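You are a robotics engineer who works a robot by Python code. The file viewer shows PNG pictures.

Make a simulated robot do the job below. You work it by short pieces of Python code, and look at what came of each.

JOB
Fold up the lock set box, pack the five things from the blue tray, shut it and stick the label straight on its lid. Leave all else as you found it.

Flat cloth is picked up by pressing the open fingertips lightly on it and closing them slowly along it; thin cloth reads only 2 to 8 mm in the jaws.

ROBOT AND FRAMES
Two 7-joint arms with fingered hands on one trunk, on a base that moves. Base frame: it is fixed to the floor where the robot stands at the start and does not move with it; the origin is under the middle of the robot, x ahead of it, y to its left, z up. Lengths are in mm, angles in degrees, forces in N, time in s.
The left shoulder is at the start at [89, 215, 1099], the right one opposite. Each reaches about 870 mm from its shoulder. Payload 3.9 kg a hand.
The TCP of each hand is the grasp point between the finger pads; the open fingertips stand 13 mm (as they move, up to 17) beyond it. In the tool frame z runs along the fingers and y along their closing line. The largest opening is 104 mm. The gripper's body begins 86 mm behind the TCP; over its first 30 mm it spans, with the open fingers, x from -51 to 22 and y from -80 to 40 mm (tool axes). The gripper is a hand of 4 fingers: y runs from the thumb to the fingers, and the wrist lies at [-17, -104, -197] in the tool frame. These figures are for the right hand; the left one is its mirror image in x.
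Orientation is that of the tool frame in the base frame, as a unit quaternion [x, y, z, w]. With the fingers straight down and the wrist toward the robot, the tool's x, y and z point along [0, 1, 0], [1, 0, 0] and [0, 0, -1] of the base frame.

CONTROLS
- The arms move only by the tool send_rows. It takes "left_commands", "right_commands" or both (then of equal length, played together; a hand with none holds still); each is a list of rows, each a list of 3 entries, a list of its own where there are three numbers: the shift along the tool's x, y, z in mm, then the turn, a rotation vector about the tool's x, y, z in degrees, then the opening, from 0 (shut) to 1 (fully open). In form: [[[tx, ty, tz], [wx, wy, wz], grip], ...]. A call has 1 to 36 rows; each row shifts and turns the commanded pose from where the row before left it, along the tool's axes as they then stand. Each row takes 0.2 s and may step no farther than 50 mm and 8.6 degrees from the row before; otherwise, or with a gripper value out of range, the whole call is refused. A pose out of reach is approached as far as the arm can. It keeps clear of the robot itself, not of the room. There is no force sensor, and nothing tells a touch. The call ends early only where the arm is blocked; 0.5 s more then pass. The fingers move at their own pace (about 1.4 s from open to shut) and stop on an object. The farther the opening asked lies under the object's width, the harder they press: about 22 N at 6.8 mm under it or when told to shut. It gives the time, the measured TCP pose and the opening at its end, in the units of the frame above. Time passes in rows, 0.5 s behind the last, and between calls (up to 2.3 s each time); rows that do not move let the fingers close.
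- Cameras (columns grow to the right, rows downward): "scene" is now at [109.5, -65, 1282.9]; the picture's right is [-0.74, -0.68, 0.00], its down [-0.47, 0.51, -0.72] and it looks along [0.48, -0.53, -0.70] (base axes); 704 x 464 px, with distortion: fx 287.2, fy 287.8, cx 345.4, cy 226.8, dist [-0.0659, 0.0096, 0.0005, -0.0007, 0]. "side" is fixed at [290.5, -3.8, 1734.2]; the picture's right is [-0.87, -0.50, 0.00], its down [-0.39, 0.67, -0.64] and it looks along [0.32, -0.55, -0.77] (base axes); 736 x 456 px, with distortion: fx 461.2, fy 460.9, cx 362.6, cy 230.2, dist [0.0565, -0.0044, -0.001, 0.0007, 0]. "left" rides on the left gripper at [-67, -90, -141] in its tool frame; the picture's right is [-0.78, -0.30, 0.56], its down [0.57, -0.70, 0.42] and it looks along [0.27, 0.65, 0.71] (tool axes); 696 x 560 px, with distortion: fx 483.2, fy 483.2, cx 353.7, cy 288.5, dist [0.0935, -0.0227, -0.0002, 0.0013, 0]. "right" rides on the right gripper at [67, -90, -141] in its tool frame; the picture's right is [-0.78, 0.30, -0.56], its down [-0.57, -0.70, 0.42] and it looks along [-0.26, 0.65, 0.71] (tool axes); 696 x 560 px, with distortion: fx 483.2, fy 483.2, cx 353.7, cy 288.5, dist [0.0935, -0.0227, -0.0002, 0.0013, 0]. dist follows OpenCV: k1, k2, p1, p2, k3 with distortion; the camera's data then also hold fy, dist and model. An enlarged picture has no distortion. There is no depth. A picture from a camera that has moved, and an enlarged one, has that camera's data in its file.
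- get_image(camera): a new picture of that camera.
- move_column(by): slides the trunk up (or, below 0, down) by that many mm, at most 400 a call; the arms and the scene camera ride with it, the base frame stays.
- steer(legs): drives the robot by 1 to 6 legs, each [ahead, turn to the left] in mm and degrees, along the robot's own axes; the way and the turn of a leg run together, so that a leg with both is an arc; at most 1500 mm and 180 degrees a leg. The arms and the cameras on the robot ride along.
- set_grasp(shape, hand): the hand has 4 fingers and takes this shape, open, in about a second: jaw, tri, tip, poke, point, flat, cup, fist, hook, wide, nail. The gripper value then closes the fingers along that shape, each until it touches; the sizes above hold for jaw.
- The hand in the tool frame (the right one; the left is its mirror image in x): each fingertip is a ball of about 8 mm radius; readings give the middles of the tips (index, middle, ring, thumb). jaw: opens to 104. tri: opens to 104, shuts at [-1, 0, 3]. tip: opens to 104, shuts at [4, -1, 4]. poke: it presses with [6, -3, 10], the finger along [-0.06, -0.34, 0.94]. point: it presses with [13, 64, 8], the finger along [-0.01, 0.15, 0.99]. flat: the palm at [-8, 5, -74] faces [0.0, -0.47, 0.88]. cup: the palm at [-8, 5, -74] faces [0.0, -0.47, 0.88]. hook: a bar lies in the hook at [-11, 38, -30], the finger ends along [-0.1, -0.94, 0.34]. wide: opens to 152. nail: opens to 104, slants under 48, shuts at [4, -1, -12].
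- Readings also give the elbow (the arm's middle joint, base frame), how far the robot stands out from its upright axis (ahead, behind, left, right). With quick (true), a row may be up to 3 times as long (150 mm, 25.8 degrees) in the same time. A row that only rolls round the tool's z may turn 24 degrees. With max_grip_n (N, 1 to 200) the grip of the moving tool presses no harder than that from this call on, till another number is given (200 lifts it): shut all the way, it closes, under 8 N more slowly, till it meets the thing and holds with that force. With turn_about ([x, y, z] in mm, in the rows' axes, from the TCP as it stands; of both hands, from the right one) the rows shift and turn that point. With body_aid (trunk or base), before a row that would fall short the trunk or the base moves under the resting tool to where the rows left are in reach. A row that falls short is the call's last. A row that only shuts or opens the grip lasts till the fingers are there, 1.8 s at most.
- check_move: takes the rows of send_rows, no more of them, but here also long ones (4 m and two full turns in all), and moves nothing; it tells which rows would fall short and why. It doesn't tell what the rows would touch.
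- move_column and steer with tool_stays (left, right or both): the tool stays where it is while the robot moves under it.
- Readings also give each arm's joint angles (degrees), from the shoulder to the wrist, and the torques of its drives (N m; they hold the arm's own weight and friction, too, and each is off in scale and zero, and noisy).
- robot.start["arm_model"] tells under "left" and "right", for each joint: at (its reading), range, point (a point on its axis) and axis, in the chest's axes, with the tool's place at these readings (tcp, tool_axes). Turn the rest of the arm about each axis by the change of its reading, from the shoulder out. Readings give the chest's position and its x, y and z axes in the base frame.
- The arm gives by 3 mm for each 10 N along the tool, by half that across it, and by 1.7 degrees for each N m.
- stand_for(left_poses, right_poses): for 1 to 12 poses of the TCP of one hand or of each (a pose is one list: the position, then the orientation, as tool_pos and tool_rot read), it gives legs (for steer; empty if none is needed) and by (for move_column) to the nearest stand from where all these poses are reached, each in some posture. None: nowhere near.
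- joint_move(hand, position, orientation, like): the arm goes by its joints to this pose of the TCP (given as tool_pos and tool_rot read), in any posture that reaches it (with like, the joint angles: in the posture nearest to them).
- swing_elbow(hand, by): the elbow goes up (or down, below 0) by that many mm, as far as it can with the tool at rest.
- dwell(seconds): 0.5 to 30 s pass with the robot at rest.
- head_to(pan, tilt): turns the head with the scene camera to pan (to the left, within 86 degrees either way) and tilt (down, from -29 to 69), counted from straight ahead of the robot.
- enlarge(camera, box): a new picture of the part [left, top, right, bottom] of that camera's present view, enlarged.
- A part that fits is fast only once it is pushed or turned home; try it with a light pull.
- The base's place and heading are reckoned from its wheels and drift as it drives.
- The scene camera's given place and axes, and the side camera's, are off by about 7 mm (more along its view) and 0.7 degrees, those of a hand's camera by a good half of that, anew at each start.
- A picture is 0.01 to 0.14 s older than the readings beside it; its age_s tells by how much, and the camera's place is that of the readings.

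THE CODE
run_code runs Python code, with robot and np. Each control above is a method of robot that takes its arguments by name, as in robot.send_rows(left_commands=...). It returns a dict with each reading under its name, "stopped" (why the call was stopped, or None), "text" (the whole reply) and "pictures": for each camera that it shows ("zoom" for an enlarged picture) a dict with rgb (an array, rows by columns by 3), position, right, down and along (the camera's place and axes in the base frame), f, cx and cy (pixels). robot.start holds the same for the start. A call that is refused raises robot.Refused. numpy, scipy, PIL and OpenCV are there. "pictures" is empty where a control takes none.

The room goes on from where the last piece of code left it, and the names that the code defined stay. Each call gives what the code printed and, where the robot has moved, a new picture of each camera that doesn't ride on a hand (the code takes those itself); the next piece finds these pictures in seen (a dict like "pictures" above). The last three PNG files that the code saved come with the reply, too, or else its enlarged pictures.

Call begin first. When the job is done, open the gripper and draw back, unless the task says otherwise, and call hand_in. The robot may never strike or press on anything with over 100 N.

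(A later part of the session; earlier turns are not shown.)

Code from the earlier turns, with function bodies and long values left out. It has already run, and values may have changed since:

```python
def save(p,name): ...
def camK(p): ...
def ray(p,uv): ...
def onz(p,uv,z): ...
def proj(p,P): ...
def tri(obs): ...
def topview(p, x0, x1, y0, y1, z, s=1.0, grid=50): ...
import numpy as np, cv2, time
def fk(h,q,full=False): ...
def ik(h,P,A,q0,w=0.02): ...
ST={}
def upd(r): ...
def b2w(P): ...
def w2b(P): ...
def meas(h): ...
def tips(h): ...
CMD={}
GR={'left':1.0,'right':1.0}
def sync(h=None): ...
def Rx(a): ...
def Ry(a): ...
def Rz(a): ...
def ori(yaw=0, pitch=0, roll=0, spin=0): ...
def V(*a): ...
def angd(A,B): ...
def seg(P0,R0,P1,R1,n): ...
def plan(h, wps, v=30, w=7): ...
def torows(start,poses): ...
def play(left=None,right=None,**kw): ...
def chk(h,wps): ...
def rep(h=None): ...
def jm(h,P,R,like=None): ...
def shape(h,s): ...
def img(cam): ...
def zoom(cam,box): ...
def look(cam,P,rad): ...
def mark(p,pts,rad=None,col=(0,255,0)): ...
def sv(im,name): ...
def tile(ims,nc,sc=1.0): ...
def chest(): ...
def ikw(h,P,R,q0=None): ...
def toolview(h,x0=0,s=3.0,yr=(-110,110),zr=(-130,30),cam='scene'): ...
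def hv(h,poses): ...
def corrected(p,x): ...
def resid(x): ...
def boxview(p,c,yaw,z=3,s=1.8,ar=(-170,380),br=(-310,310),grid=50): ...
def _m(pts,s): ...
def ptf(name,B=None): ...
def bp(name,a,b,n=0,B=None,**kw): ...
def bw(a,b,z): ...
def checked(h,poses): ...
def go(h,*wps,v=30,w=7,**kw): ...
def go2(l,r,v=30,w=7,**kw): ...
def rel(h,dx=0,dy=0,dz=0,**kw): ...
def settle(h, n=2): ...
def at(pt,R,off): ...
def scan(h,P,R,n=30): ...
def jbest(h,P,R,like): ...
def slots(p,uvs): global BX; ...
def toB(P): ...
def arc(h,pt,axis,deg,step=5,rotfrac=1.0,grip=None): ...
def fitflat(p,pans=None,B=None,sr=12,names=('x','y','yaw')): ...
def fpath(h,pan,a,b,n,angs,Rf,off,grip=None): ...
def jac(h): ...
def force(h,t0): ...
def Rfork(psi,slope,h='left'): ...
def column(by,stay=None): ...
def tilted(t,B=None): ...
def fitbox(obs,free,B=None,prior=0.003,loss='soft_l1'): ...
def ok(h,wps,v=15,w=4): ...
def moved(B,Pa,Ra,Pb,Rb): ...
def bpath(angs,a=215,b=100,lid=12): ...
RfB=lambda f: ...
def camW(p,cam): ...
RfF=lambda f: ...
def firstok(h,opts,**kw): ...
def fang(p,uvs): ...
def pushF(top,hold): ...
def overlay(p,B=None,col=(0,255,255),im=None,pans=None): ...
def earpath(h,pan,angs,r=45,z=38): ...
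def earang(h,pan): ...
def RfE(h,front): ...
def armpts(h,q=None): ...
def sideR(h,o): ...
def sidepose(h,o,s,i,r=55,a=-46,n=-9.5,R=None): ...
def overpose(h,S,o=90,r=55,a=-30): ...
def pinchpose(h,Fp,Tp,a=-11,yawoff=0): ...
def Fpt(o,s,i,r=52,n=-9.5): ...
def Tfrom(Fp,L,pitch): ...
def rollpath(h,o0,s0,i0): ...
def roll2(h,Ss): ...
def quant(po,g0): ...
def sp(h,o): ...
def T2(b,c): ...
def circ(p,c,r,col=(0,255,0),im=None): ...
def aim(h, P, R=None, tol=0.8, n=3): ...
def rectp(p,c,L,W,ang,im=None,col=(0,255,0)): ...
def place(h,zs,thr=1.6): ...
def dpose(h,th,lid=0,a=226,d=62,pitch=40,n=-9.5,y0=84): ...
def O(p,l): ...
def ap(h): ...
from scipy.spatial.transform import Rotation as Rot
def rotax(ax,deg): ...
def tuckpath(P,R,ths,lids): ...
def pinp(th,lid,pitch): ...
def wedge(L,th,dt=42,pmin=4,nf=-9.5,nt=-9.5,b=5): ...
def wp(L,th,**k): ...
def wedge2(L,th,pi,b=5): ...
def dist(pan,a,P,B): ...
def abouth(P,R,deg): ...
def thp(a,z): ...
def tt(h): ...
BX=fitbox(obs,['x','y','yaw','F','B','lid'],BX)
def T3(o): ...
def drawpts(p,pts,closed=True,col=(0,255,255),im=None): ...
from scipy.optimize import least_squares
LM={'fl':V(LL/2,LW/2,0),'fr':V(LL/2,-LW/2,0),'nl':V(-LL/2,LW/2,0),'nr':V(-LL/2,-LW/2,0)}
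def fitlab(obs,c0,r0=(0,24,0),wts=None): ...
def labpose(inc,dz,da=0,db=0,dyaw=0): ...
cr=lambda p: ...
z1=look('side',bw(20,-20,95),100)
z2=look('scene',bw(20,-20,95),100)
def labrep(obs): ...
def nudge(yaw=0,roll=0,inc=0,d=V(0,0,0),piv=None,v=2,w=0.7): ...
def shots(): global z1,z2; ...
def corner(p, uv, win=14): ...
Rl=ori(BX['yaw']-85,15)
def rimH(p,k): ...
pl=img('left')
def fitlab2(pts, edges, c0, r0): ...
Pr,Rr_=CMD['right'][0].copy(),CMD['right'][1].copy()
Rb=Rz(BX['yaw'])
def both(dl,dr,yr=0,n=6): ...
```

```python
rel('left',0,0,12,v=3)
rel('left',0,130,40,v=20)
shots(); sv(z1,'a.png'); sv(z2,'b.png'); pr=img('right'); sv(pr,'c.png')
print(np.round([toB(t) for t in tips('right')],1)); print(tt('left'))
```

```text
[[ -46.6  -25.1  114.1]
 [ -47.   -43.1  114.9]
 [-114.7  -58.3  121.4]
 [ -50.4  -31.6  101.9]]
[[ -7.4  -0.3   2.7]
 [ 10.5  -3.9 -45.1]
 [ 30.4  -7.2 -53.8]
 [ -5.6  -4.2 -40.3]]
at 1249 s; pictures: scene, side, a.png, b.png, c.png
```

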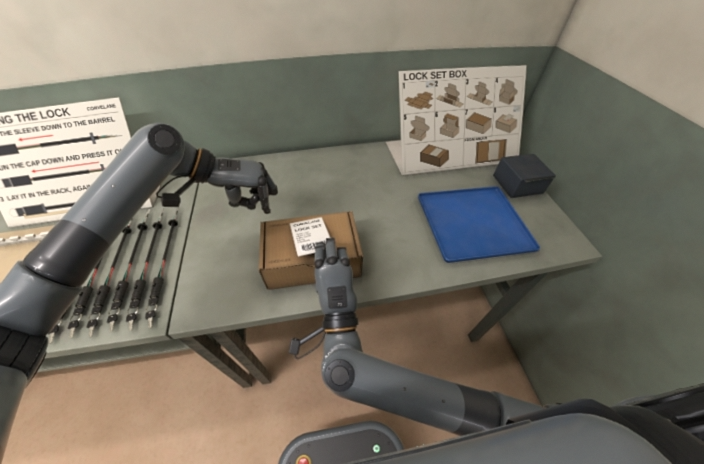

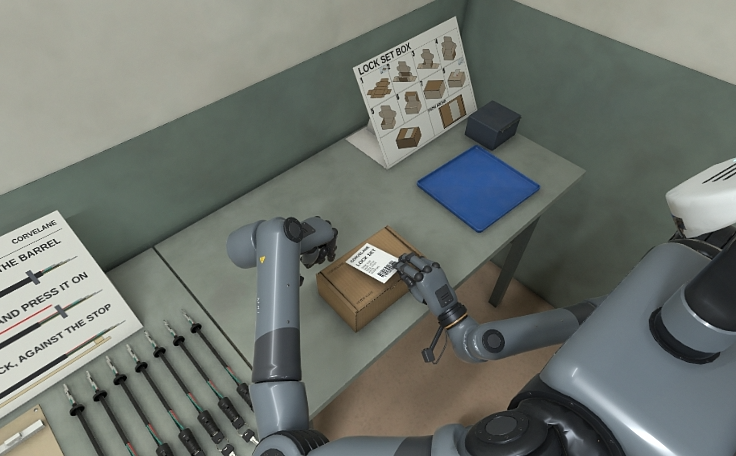

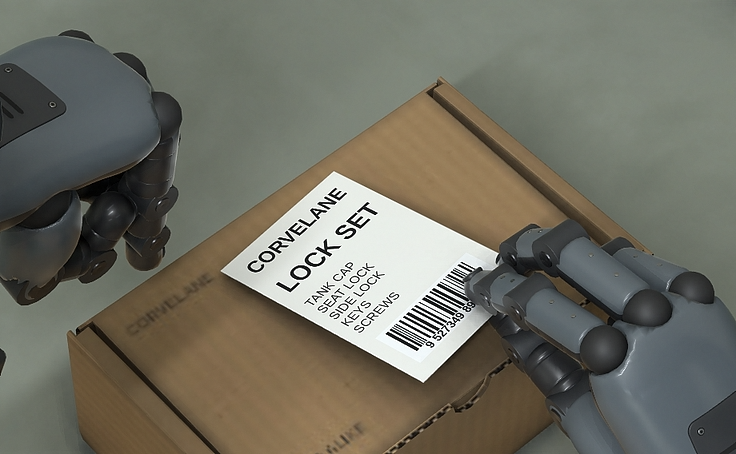

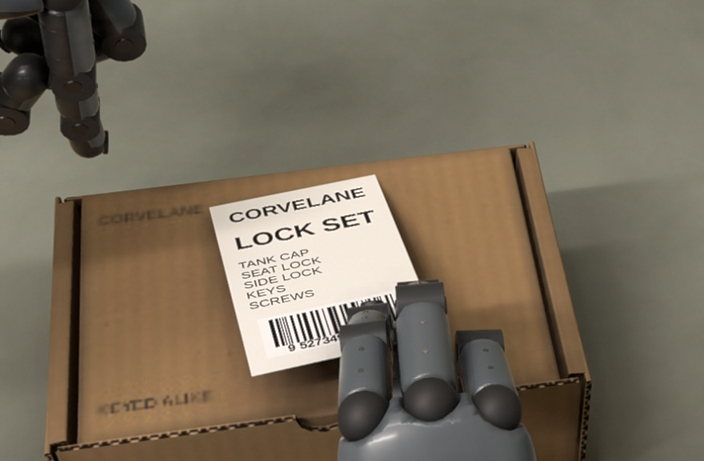

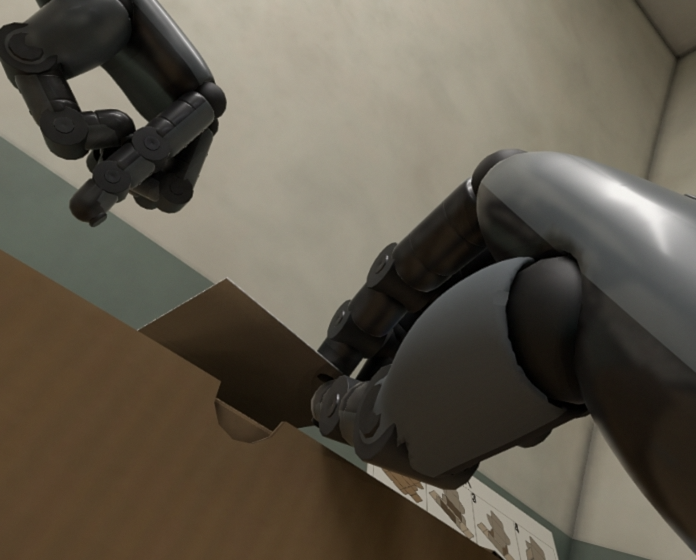

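```python
o1=[(z1,(220,270),'fl'),(z1,(334,171),'fr'),(z1,(422,382),'nl')]
o2=[(z2,(209,208),'fl'),(z2,(375,175),'fr'),(z2,(251,376),'nl')]
E,ye,ya=labrep(o1+o2)
# rigid correction about the far edge's middle
nudge(yaw=-ye,piv=bw(E[0],E[1],E[2]),d=V(57.3-E[0],-20.3-E[1],5),v=4,w=1.2)
rep('right'); print(np.round([toB(t) for t in tips('right')],1))
shots(); sv(z1,'a.png'); sv(z2,'b.png')
```

```text
label [131.6 -12.  101.6   6.8  12.    1.8] res mm [0.2 0.2 0.2 0.3 0.1 0.3]
{'fl': [48.0, 41.0, 88.6], 'fr': [57.9, -34.4, 86.3], 'nl': [-62.9, 25.6, 112.5], 'nr': [-53.0, -49.7, 110.2]} E [53.   3.3 87.5] edge yaw 7.51 axis yaw 7.88
right tcp [ 84.2 -48.3 117. ] err [-0.2 -0.3 -0.4] ang 0.4 gap 2.1 q [-1, 22, -59, 116, 78, 72, -89]
[[ -45.3  -35.   121.7]
 [ -48.4  -53.1  121.2]
 [-117.5  -59.2  128. ]
 [ -50.4  -39.7  108.6]]
at 1250 s; pictures: scene, side, a.png, b.png
```

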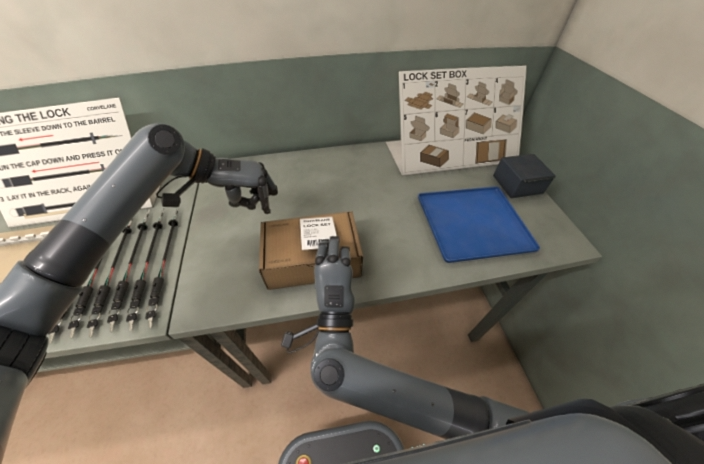

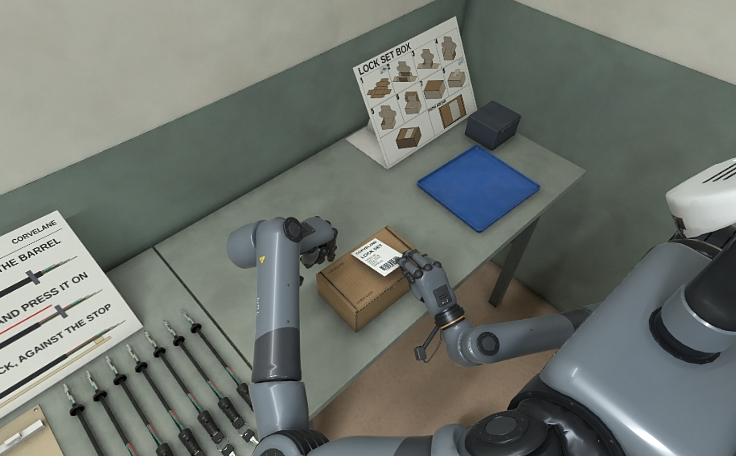

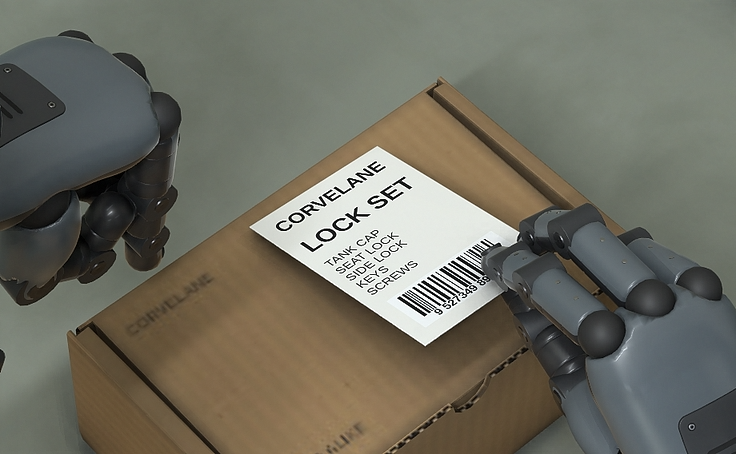

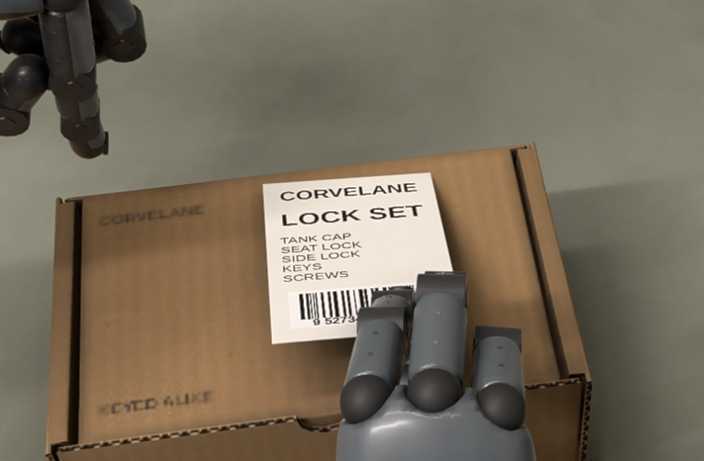

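```python
o1=[(z1,(249,226),'fl'),(z1,(377,146),'fr'),(z1,(425,346),'nl')]
o2=[(z2,(263,184),'fl'),(z2,(430,172.5),'fr'),(z2,(272,344),'nl')]
E,ye,ya=labrep(o1+o2)
print('rim',[np.round(toB(T3([(z1,a),(z2,b)])),1) for a,b in [((68,334),(56,199)),((441,77),(535,143))]])
sv(zoom('right',[120,250,420,490]),'a.png')
```

```text
label [134.8 -29.2 105.   -0.9  14.6   3.6] res mm [0.  0.1 0.2 0.  0.1 0.2]
{'fl': [56.9, 16.7, 90.7], 'fr': [56.0, -59.2, 86.1], 'nl': [-53.9, 16.2, 119.5], 'nr': [-54.8, -59.6, 115.0]} E [ 56.4 -21.2  88.4] edge yaw -0.65 axis yaw 0.25
rim [array([ 66.1, 110.6,  87.6]), array([  66.4, -109.5,   87.7])]
at 1250 s; pictures: a.png
```

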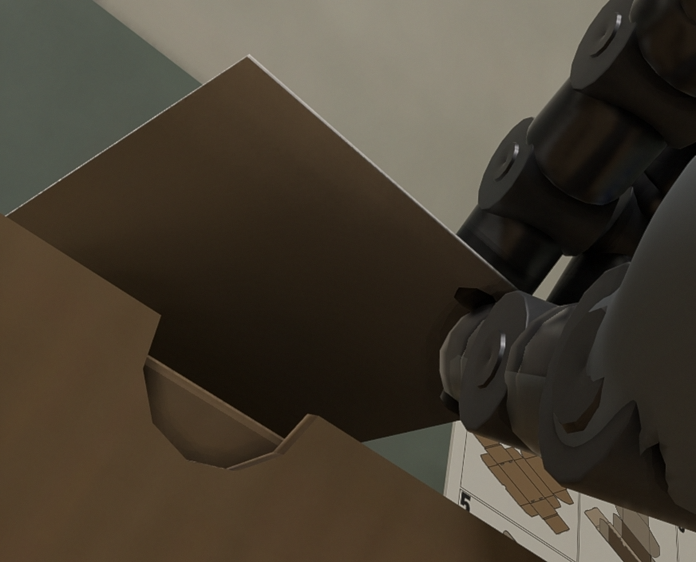

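```python
P,R=CMD['right'][0].copy(),CMD['right'][1].copy()
fr=bw(56,-59.2,86.1); nr=bw(-54.8,-59.6,115)
A=rotax(fr-nr,-3.2)
go('right',(fr+A@(P-fr)+Rb@V(0,0.8,-4),A@R,None),v=2,w=1)
rep('right'); print(np.round([toB(t) for t in tips('right')],1))
shots(); sv(z1,'a.png'); sv(z2,'b.png')
```

```text
right tcp [ 83.8 -48.5 113.6] err [-0.3 -1.5  1.3] ang 0.2 gap 1.8 q [0, 23, -59, 115, 78, 72, -90]
[[ -45.7  -35.   118. ]
 [ -48.6  -53.1  118.4]
 [-117.7  -59.5  125.4]
 [ -50.7  -40.3  105.2]]
at 1252 s; pictures: scene, side, a.png, b.png
```

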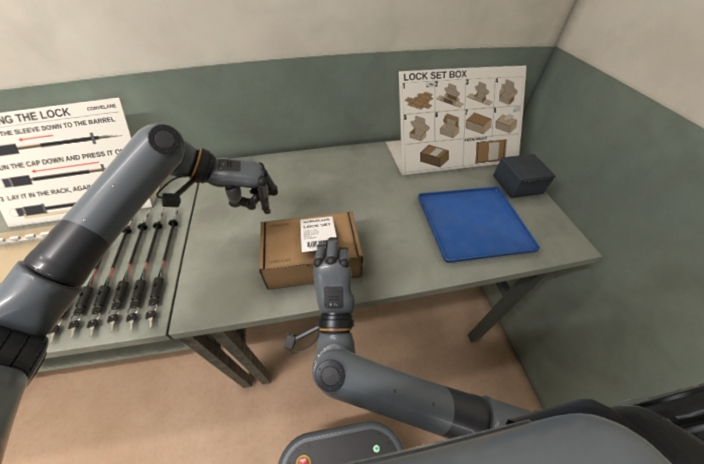

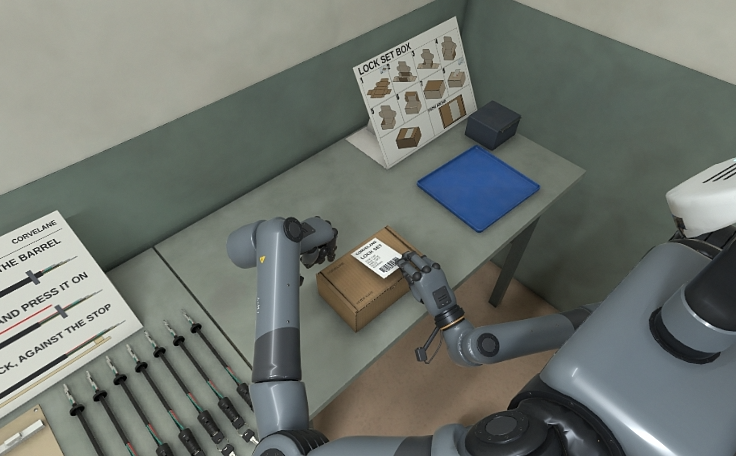

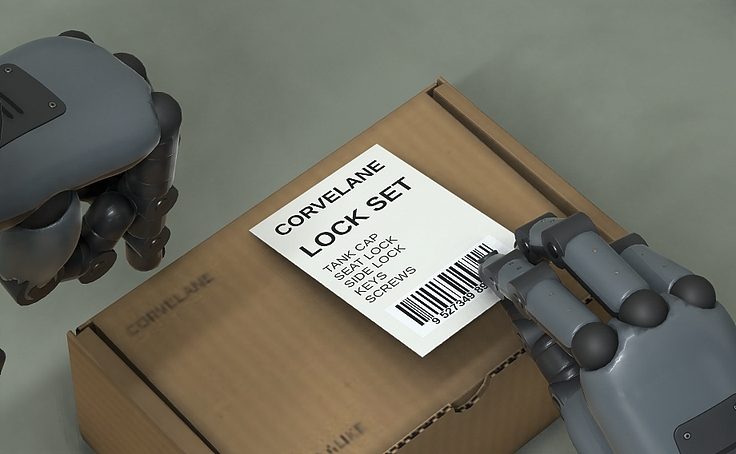

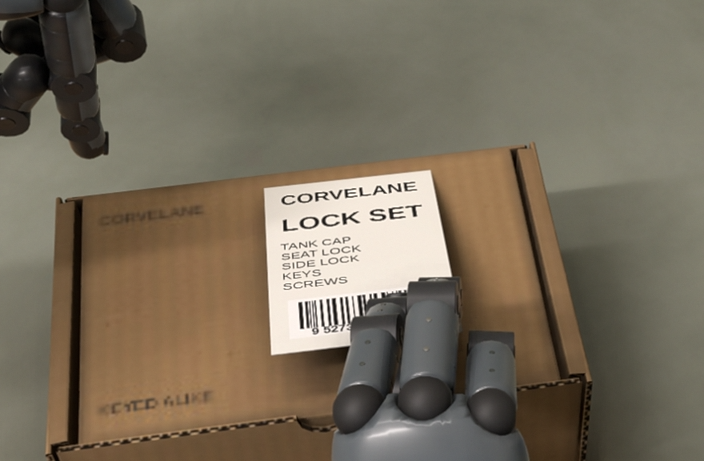

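```python
o1=[(z1,(248,230),'fl'),(z1,(377,143),'fr'),(z1,(422,357),'nl')]
o2=[(z2,(264,187.5),'fl'),(z2,(430,170),'fr'),(z2,(271,355),'nl')]
E,ye,ya=labrep(o1+o2)
PKl=tt('left')[0]; print(PKl)
Tl=at(bw(45,-22,115),Rl,PKl)
go('left',(Tl+V(0,40,15),Rl,None),v=20)
aim('left',Tl,Rl)
rel('left',0,0,-12,v=4)
print(np.round(toB(tips('left')[0]),1),tt('left'))
shots(); sv(z1,'a.png'); sv(z2,'b.png')
```

```text
label [135.1 -28.6 102.2  -1.6  12.9   0.2] res mm [0.2 0.3 0.1 0.1 0.2 0.2]
{'fl': [57.5, 16.6, 87.3], 'fr': [56.7, -59.4, 87.1], 'nl': [-54.2, 17.5, 112.8], 'nr': [-54.9, -58.5, 112.6]} E [ 57.1 -21.4  87.2] edge yaw -0.54 axis yaw -0.49
[-7.4 -0.3  2.7]
aim [ 1.9  0.5 -0.2]
[ 44.5 -22.4 101.7] [[ -7.4  -0.3   2.7]
 [ 10.5  -3.9 -45.1]
 [ 30.4  -7.2 -53.8]
 [ -5.6  -4.2 -40.3]]
at 1256 s; pictures: scene, side, a.png, b.png
```

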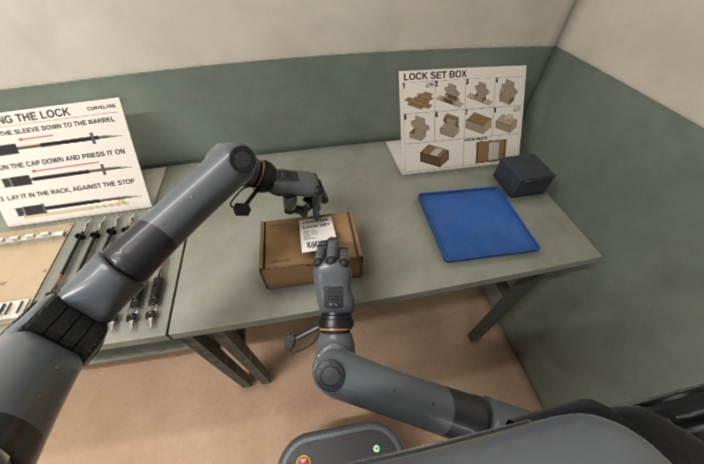

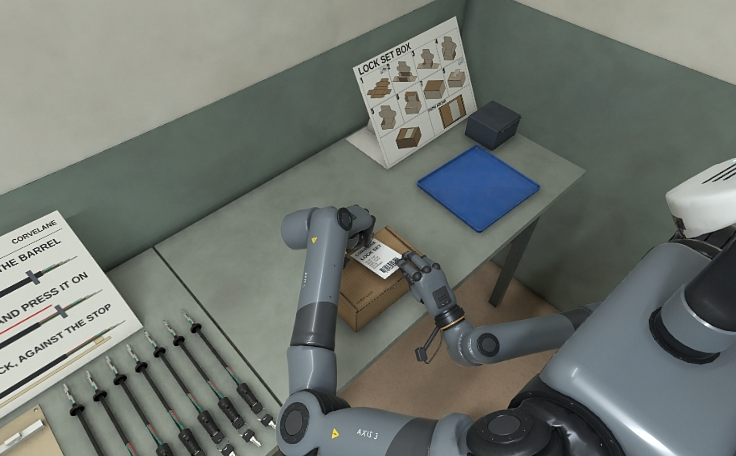

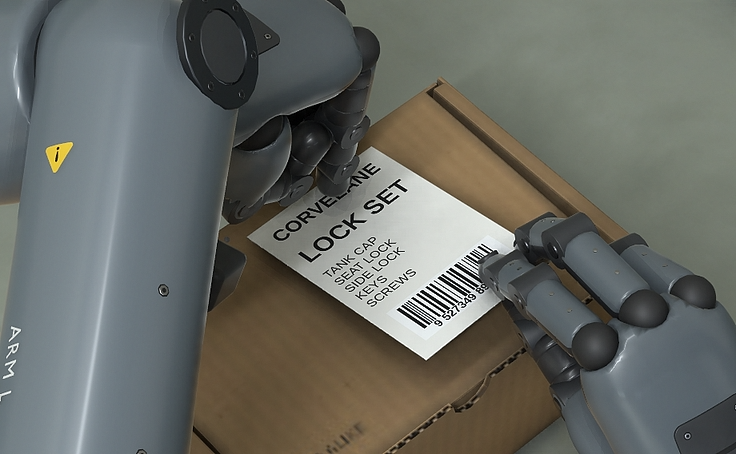

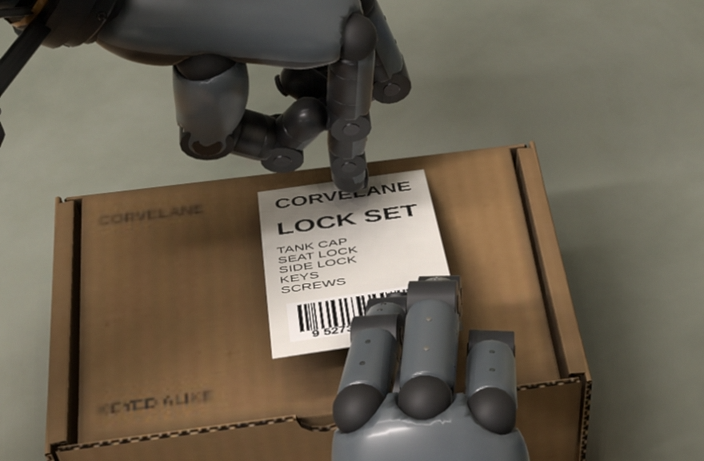

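```python
rel('left',0,0,-8,v=2)
rep('left'); print(np.round(toB(tips('left')[0]),1),tt('left')[0])
shots(); sv(z1,'a.png'); sv(z2,'b.png')
```

```text
left tcp [188.3 -28.1  99.7] err [1.3 1.3 4.5] ang 0.3 gap 0.1 q [46, 33, -41, 89, 88, -62, -44]
[ 46.3 -19.9  96.9] [-7.4 -0.3  2.7]
at 1258 s; pictures: scene, side, a.png, b.png
```

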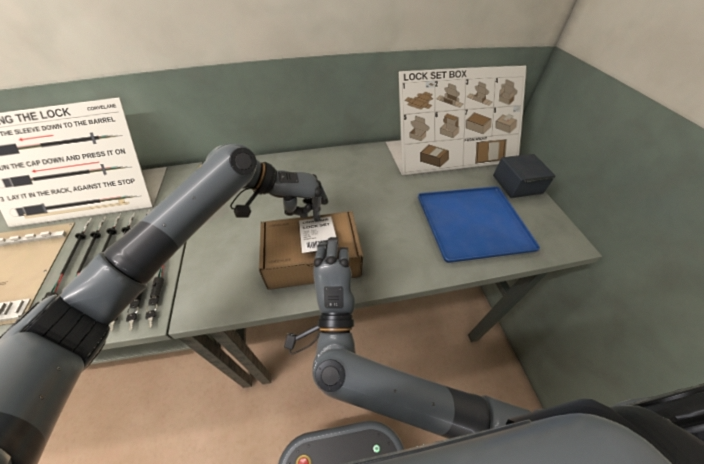

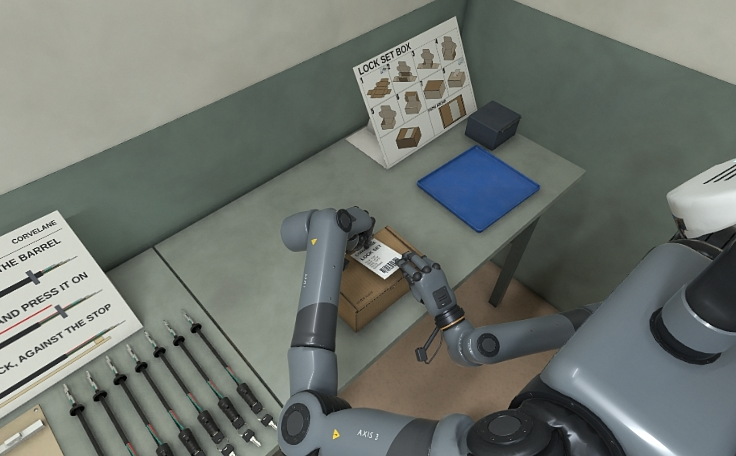

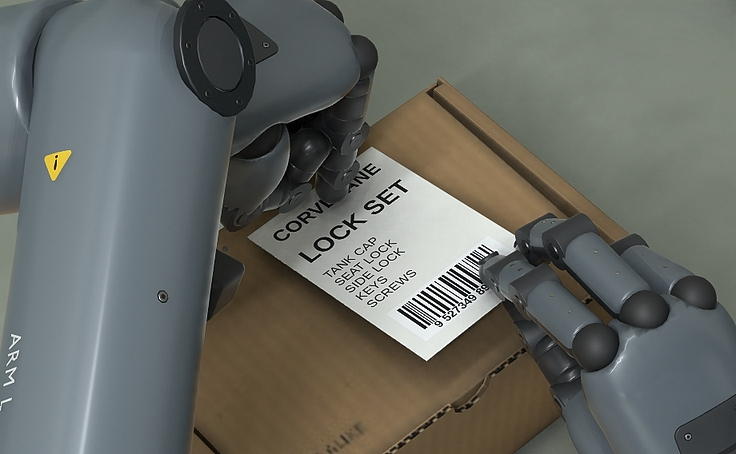

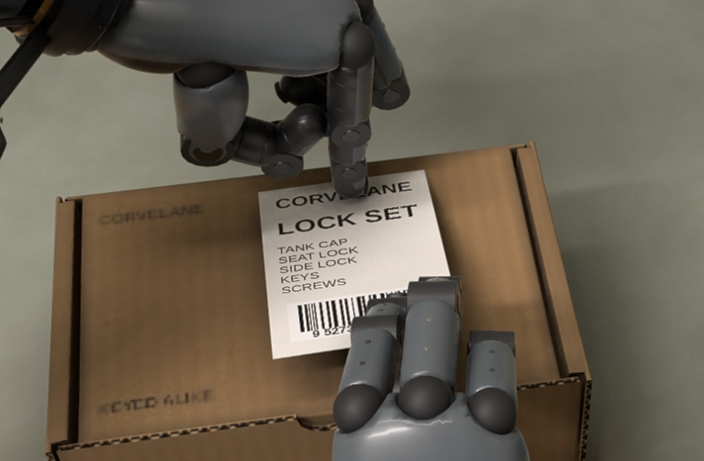

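```python
o1=[(z1,(247,237),'fl'),(z1,(372,146),'fr'),(z1,(426,361),'nl')]
o2=[(z2,(258.5,192.5),'fl'),(z2,(424,169.5),'fr'),(z2,(273,359.5),'nl')]
E,ye,ya=labrep(o1+o2)
db=np.radians((ye+ya)/2)*107
print(db)
rel('right',0,db,0,v=1)
print(np.round([toB(t) for t in tips('right')],1))
shots(); sv(z1,'a.png'); sv(z2,'b.png')
```

```text
label [134.2 -27.5 101.7   0.   12.8  -0.5] res mm [0.1 0.2 0.2 0.1 0.2 0.3]
{'fl': [55.3, 19.3, 86.5], 'fr': [57.0, -56.7, 87.1], 'nl': [-56.3, 17.1, 111.9], 'nr': [-54.6, -58.9, 112.5]} E [ 56.2 -18.7  86.8] edge yaw 1.24 axis yaw 1.14
2.2226298402013476
[[ -46.7  -31.6  117.4]
 [ -49.6  -49.7  117.8]
 [-118.7  -56.1  124.6]
 [ -51.6  -37.6  103.8]]
at 1259 s; pictures: scene, side, a.png, b.png
```

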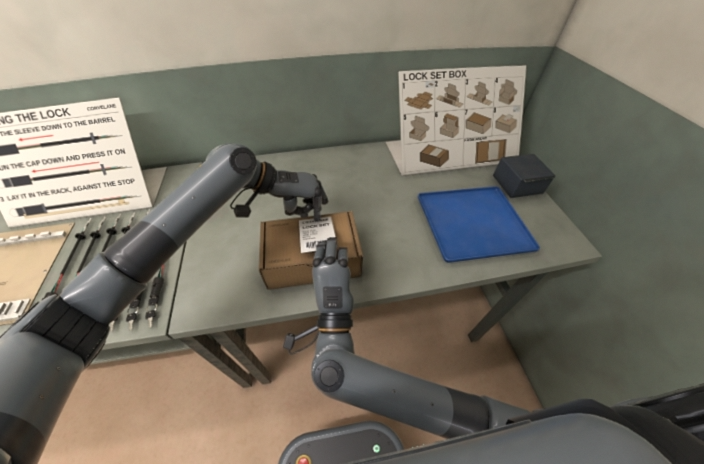

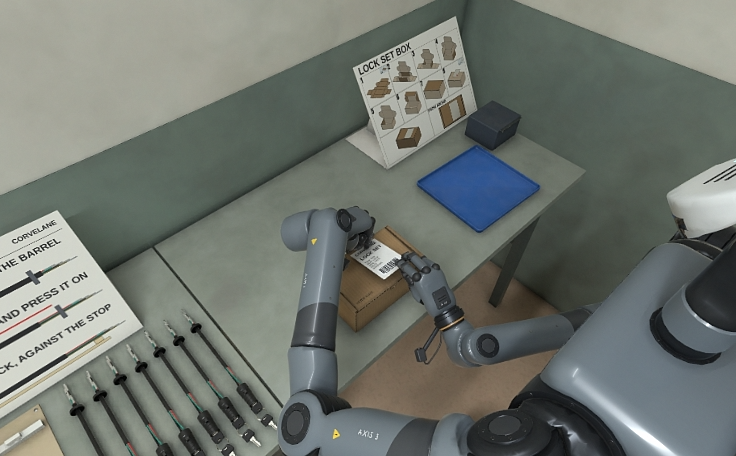

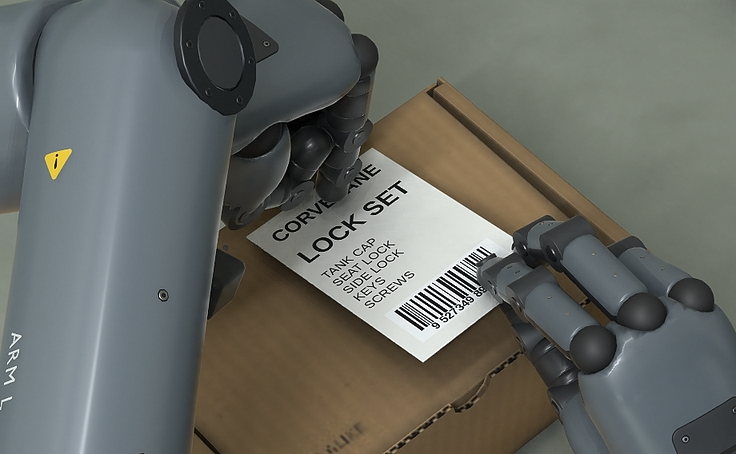

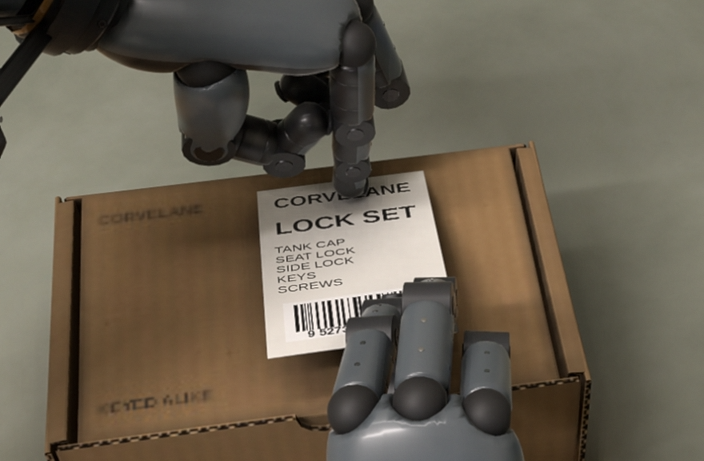

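```python
o1=[(z1,(246,236),'fl'),(z1,(372,147.5),'fr'),(z1,(422,363),'nl')]
o2=[(z2,(257.5,191.5),'fl'),(z2,(423,171),'fr'),(z2,(267.5,358.5),'nl')]
E,ye,ya=labrep(o1+o2)
rel('left',0,0,-2,v=1)
print(np.round(toB(tips('left')[0]),1),tt('left')[0])
P,R=CMD['right'][0].copy(),CMD['right'][1].copy()
go('right',(P+V(0,0,1),R,0.07),v=1)
print(np.round(toB(tips('left')[0]),1),tt('left')[0]); print(np.round([toB(t) for t in tips('right')],1))
shots(); sv(z1,'a.png'); sv(z2,'b.png')
```

```text
label [134.3 -26.5 101.3  -0.8  12.8  -0.1] res mm [0.2 0.  0.3 0.1 0.2 0.3]
{'fl': [56.0, 19.5, 86.4], 'fr': [56.5, -56.5, 86.5], 'nl': [-55.6, 18.8, 111.7], 'nr': [-55.2, -57.2, 111.8]} E [ 56.3 -18.5  86.4] edge yaw 0.34 axis yaw 0.32
[ 47.  -19.6  95.8] [-6.5 -1.2  3.7]
[ 46.9 -20.3  97.1] [-6.8  0.1  2.6]
[[ -44.1  -31.1  117.7]
 [ -48.4  -48.9  118.6]
 [-117.4  -55.3  125. ]
 [ -50.8  -38.6  101.5]]
at 1260 s; pictures: scene, side, a.png, b.png
```

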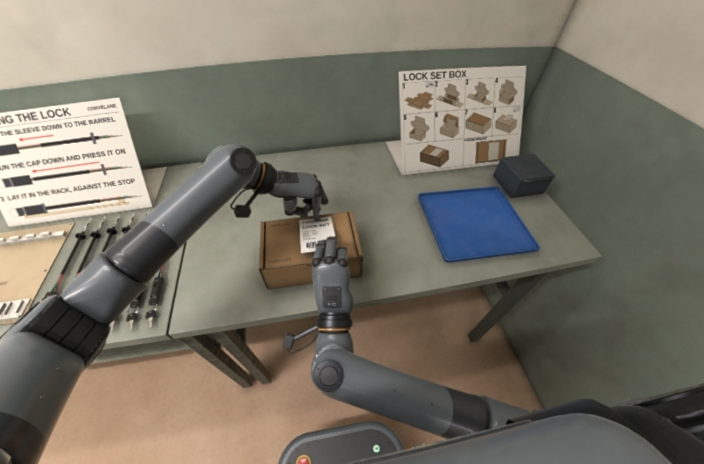

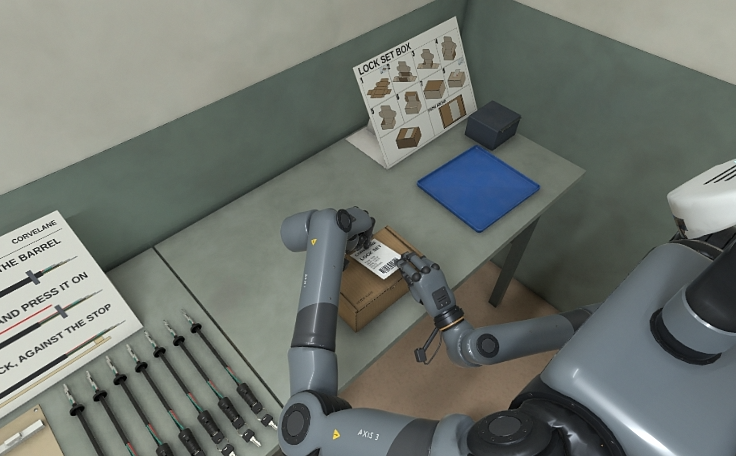

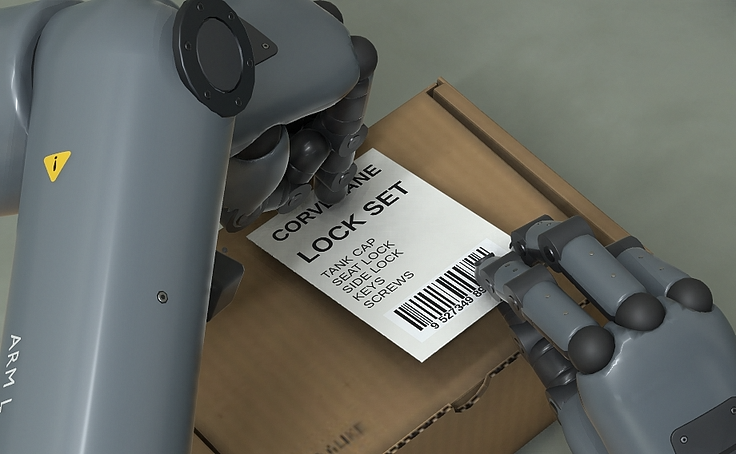

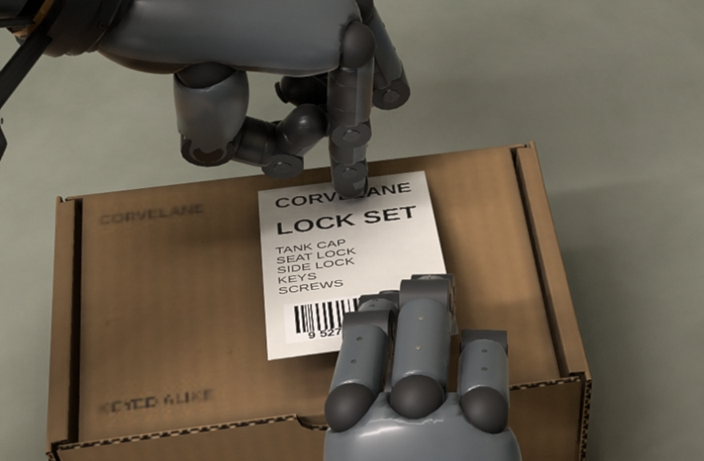

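```python
P,R=CMD['right'][0].copy(),CMD['right'][1].copy()
go('right',(P+Rb@V(-8,0,1.5),R,None),v=2)
print(np.round(toB(tips('left')[0]),1),tt('left')[0]); print(np.round([toB(t) for t in tips('right')],1))
shots(); sv(z2,'c.png')
go('right',(P+Rb@V(-26,0,2),R,None),v=2.5)
print(np.round(toB(tips('left')[0]),1),tt('left')[0]); print(np.round([toB(t) for t in tips('right')],1))
shots(); sv(z1,'a.png'); sv(z2,'b.png')
```

```text
[ 46.9 -20.6  97.5] [-6.8  0.1  2.6]
[[ -54.   -31.5  120.2]
 [ -55.9  -49.1  121.8]
 [-126.3  -55.7  126.6]
 [ -59.5  -36.7  102.7]]
[ 45.2 -20.1  92.6] [-6.8 -0.4  3.3]
[[ -68.6  -32.1  125.4]
 [ -73.5  -50.   126.9]
 [-135.6  -58.9  123.7]
 [ -76.7  -39.6  103.3]]
at 1264 s; pictures: scene, side, c.png, a.png, b.png
```

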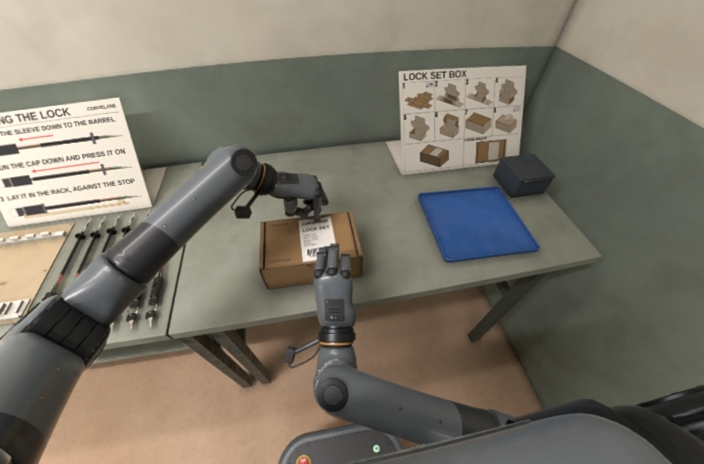

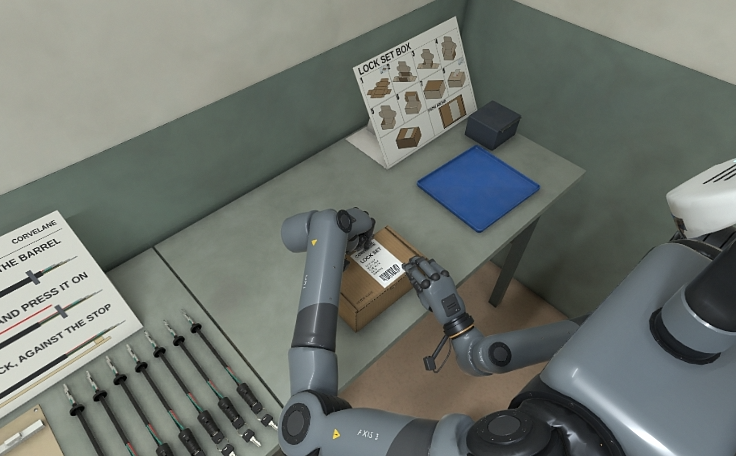

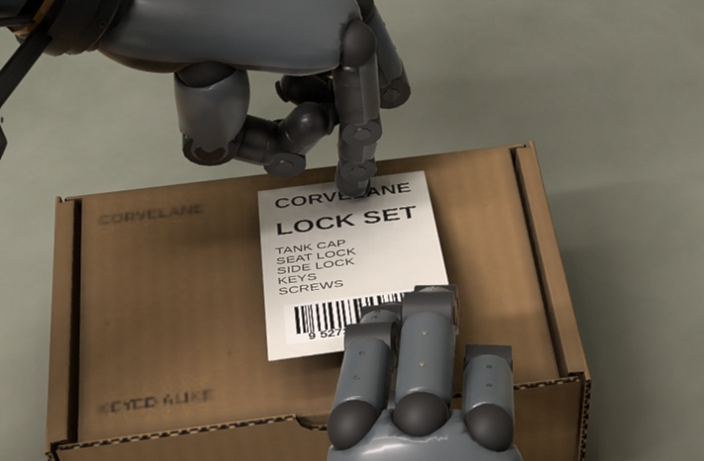

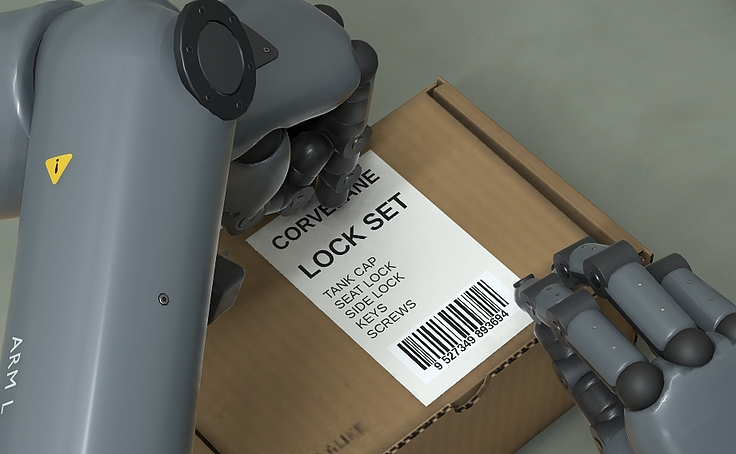

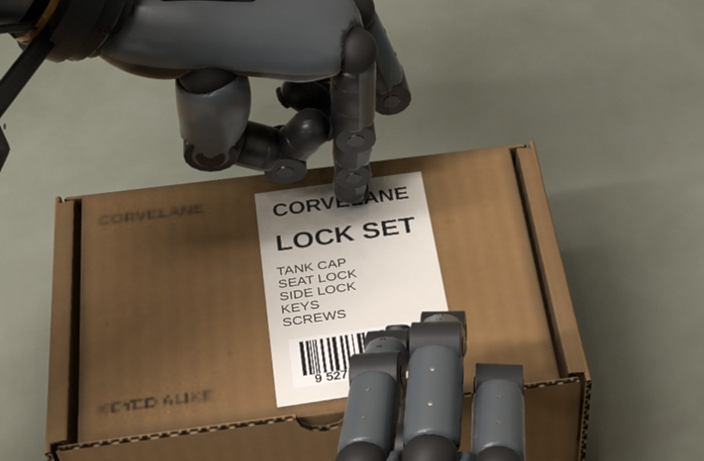

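```python
P,R=CMD['right'][0].copy(),CMD['right'][1].copy()
go('right',(P+V(-8,0,40),R,None),v=10)
firstok('right',[[(V(80,-150,170),ori(5,60),None),(V(110,-330,170),ori(10,55),None)],[(V(110,-150,190),ori(15,60),None),(V(130,-330,190),ori(20,55),None)]],v=25,w=5)
rep('right'); ap('right')
shots(); sv(z1,'a.png'); sv(z2,'b.png')
```

```text
option 0
right tcp [ 108.3 -329.9  170.5] err [-1.7  0.1  0.5] ang 0.4 gap 8.9 q [-33, 57, 14, 132, 143, 8, -86]
right {'w6': [-107.0, -386.0, 197.0], 'w5': [-110.0, -382.0, 258.0], 'elbow': [-442.0, -465.0, 264.0], 'cam': [-68.0, -294.0, 177.0]}
at 1268 s; pictures: scene, side, a.png, b.png
```

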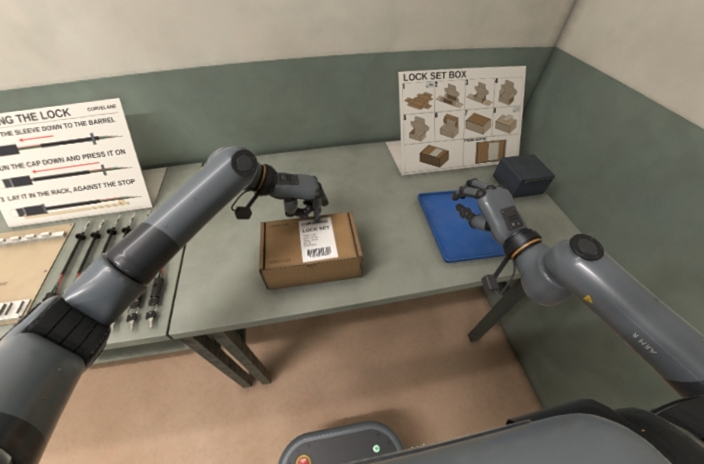

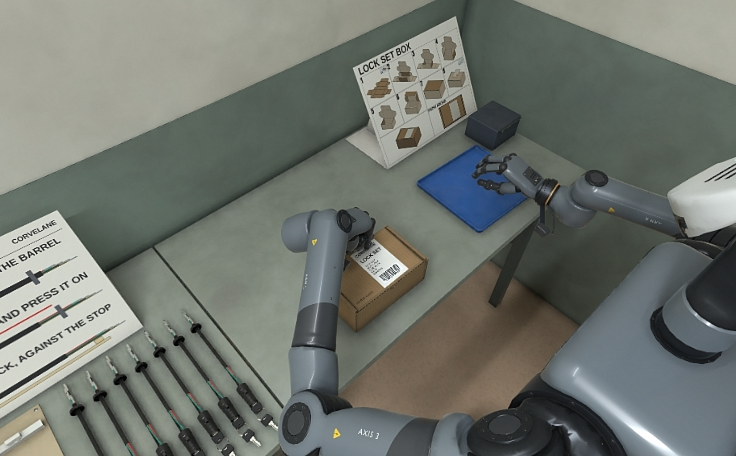

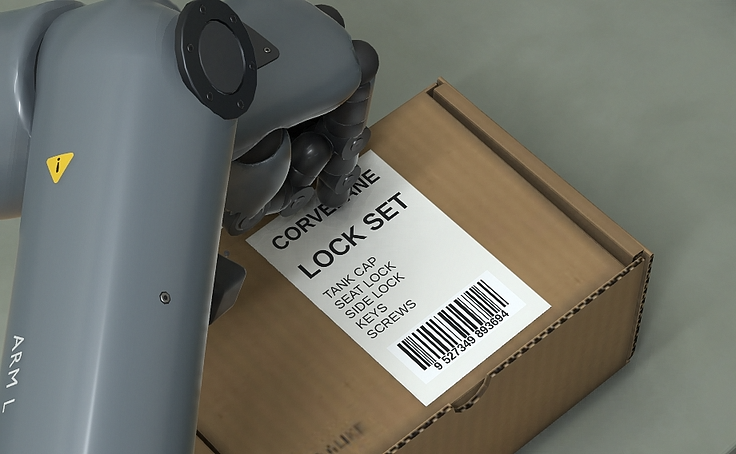

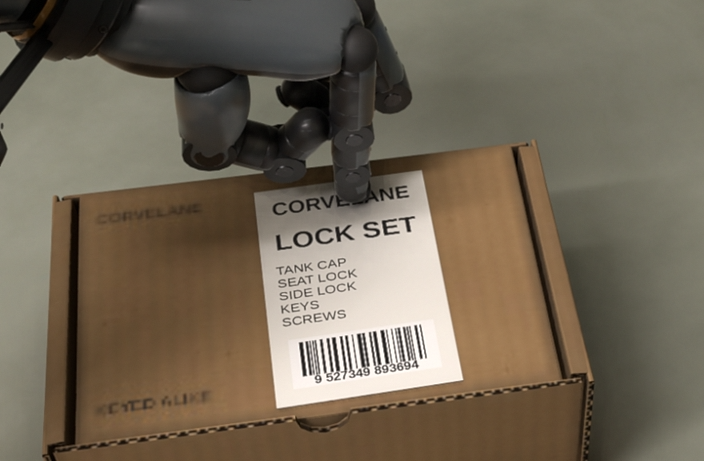

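```python
cs_=[(245,238),(371,149),(551,307),(426,406)]; cc_=[(254,193),(422,170),(463,379),(277,408)]
C=np.array([toB(T3([(z1,a),(z2,b)])) for a,b in zip(cs_,cc_)])
rb=np.array([toB(T3([(z1,a),(z2,b)])) for a,b in [((441,77),(536,140)),((654,253),(595,378))]])
print(np.round(C,1)); print('rim right corners',np.round(rb,1))
Cc=C+V(0.9,-0.6,-2.2)
print('centre',np.round(Cc.mean(0),1))
ax=Cc[0]+Cc[1]-Cc[2]-Cc[3]; d=Cc[0]+Cc[3]-Cc[1]-Cc[2]
print('axis yaw',np.degrees(np.arctan2(ax[1],ax[0])),'edge yaw',np.degrees(np.arctan2(-d[0],d[1])))
rep('left')
```

```text
[[ 54.1  21.2  88.8]
 [ 55.  -54.7  89.4]
 [-58.4 -57.   85. ]
 [-60.1  18.9  84.9]]
rim right corners [[  66.2 -109.2   88.2]
 [ -69.4 -109.5   89.2]]
centre [ -1.5 -18.5  84.8]
axis yaw 1.1659626954523161 edge yaw 0.9580541653365537
left tcp [187.4 -30.   95.9] err [ 0.4 -0.6  2.7] ang 0.3 gap 0.1 q [46, 32, -41, 88, 88, -62, -44]
at 1268 s; pictures: none, as the robot has not moved
```

```python
rel('left',0,0,-6,v=2); upd(robot.dwell(seconds=1)); rep('left')
rel('left',0,0,22,v=6)
def press(a,b,dep=8.5):
    zc=np.interp(a,[-58,45],[89,92.6])
    T=at(bw(a,b,zc),Rl,PKl)
    go('left',(T+V(0,0,13),Rl,None),v=15)
    go('left',(T+V(0,0,2),Rl,None),v=6)
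    go('left',(T+V(0,0,-dep),Rl,None),v=3)
    upd(robot.dwell(seconds=0.5))
    e=meas('left')[0]-CMD['left'][0]
    print((a,b),'tip',np.round(toB(tips('left')[0]),1),'err',np.round(e,1))
    go('left',(T+V(0,0,13),Rl,None),v=7)
for a,b in [(0,-18.5),(-45,-19)]: press(a,b)
shots(); sv(z1,'a.png'); sv(z2,'b.png')
```

```text
left tcp [186.2 -30.8  95.5] err [-0.8 -1.4  8.3] ang 0.4 gap 0.1 q [46, 32, -41, 88, 88, -61, -45]
(0, -18.5) tip [  0.7 -16.5  90.6] err [0.7 1.  9.2]
(-45, -19) tip [-44.  -20.3  90.9] err [ 1. -1. 10.]
at 1281 s; pictures: scene, side, a.png, b.png
```

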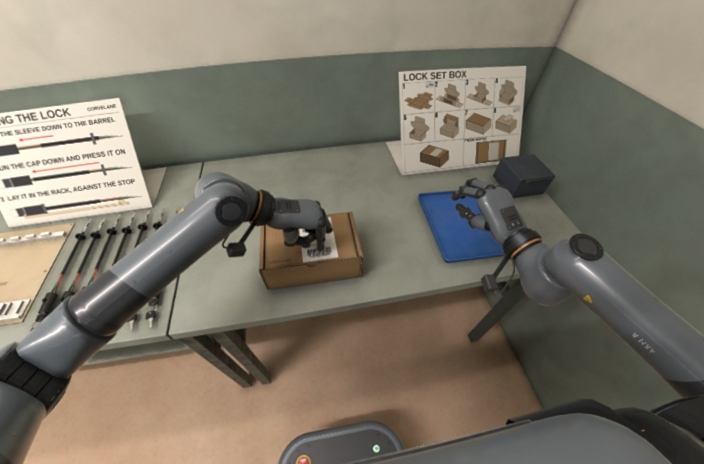

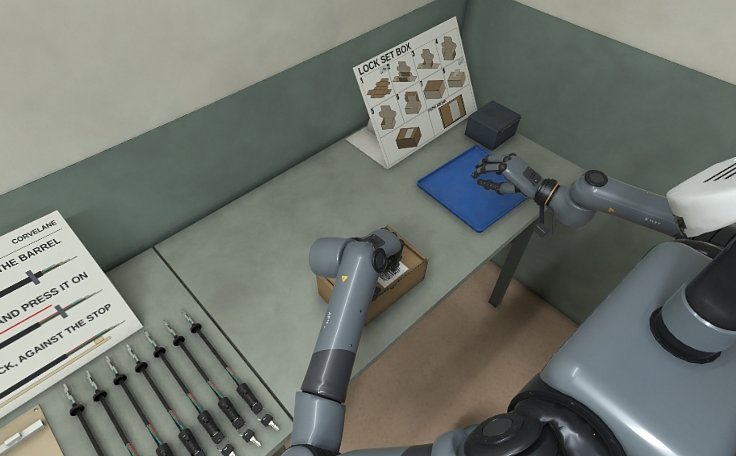

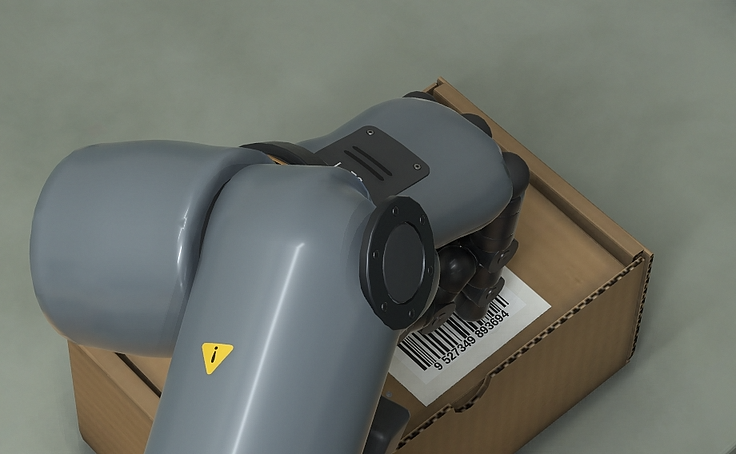

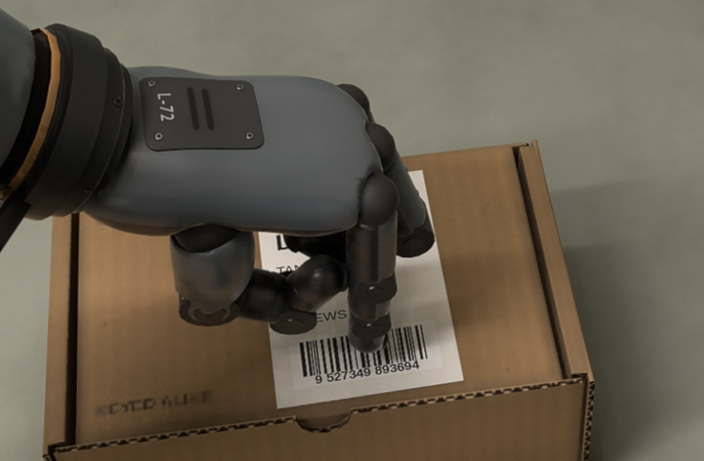

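```python
for a,b in [(-48,8),(-47,-46),(0,-45),(45,-45),(44,9),(0,9)]: press(a,b)
rel('left',0,0,40,v=15)
go('left',(V(110,230,200),ori(-75,25),None),v=30,w=5)
z1=look('side',bw(0,0,70),135); z2=look('scene',bw(0,0,70),135)
sv(z1,'a.png'); sv(z2,'b.png'); sv(img('left'),'c.png')
```

```text
(-48, 8) tip [-48.5   8.1  90.1] err [-0.3 -0.3  9.6]
(-47, -46) tip [-45.4 -47.3  91. ] err [ 0.9 -0.6 10.4]
(0, -45) tip [  1.6 -45.5  91.9] err [0.9 0.1 9.6]
(45, -45) tip [ 46.3 -46.   93.1] err [ 0.6 -0.3  9.3]
(44, 9) tip [45.4  7.4 93. ] err [ 0.7 -1.   9.2]
(0, 9) tip [-0.7  9.8 92.6] err [-0.9  0.6 10.3]
at 1312 s; pictures: scene, side, a.png, b.png, c.png
```

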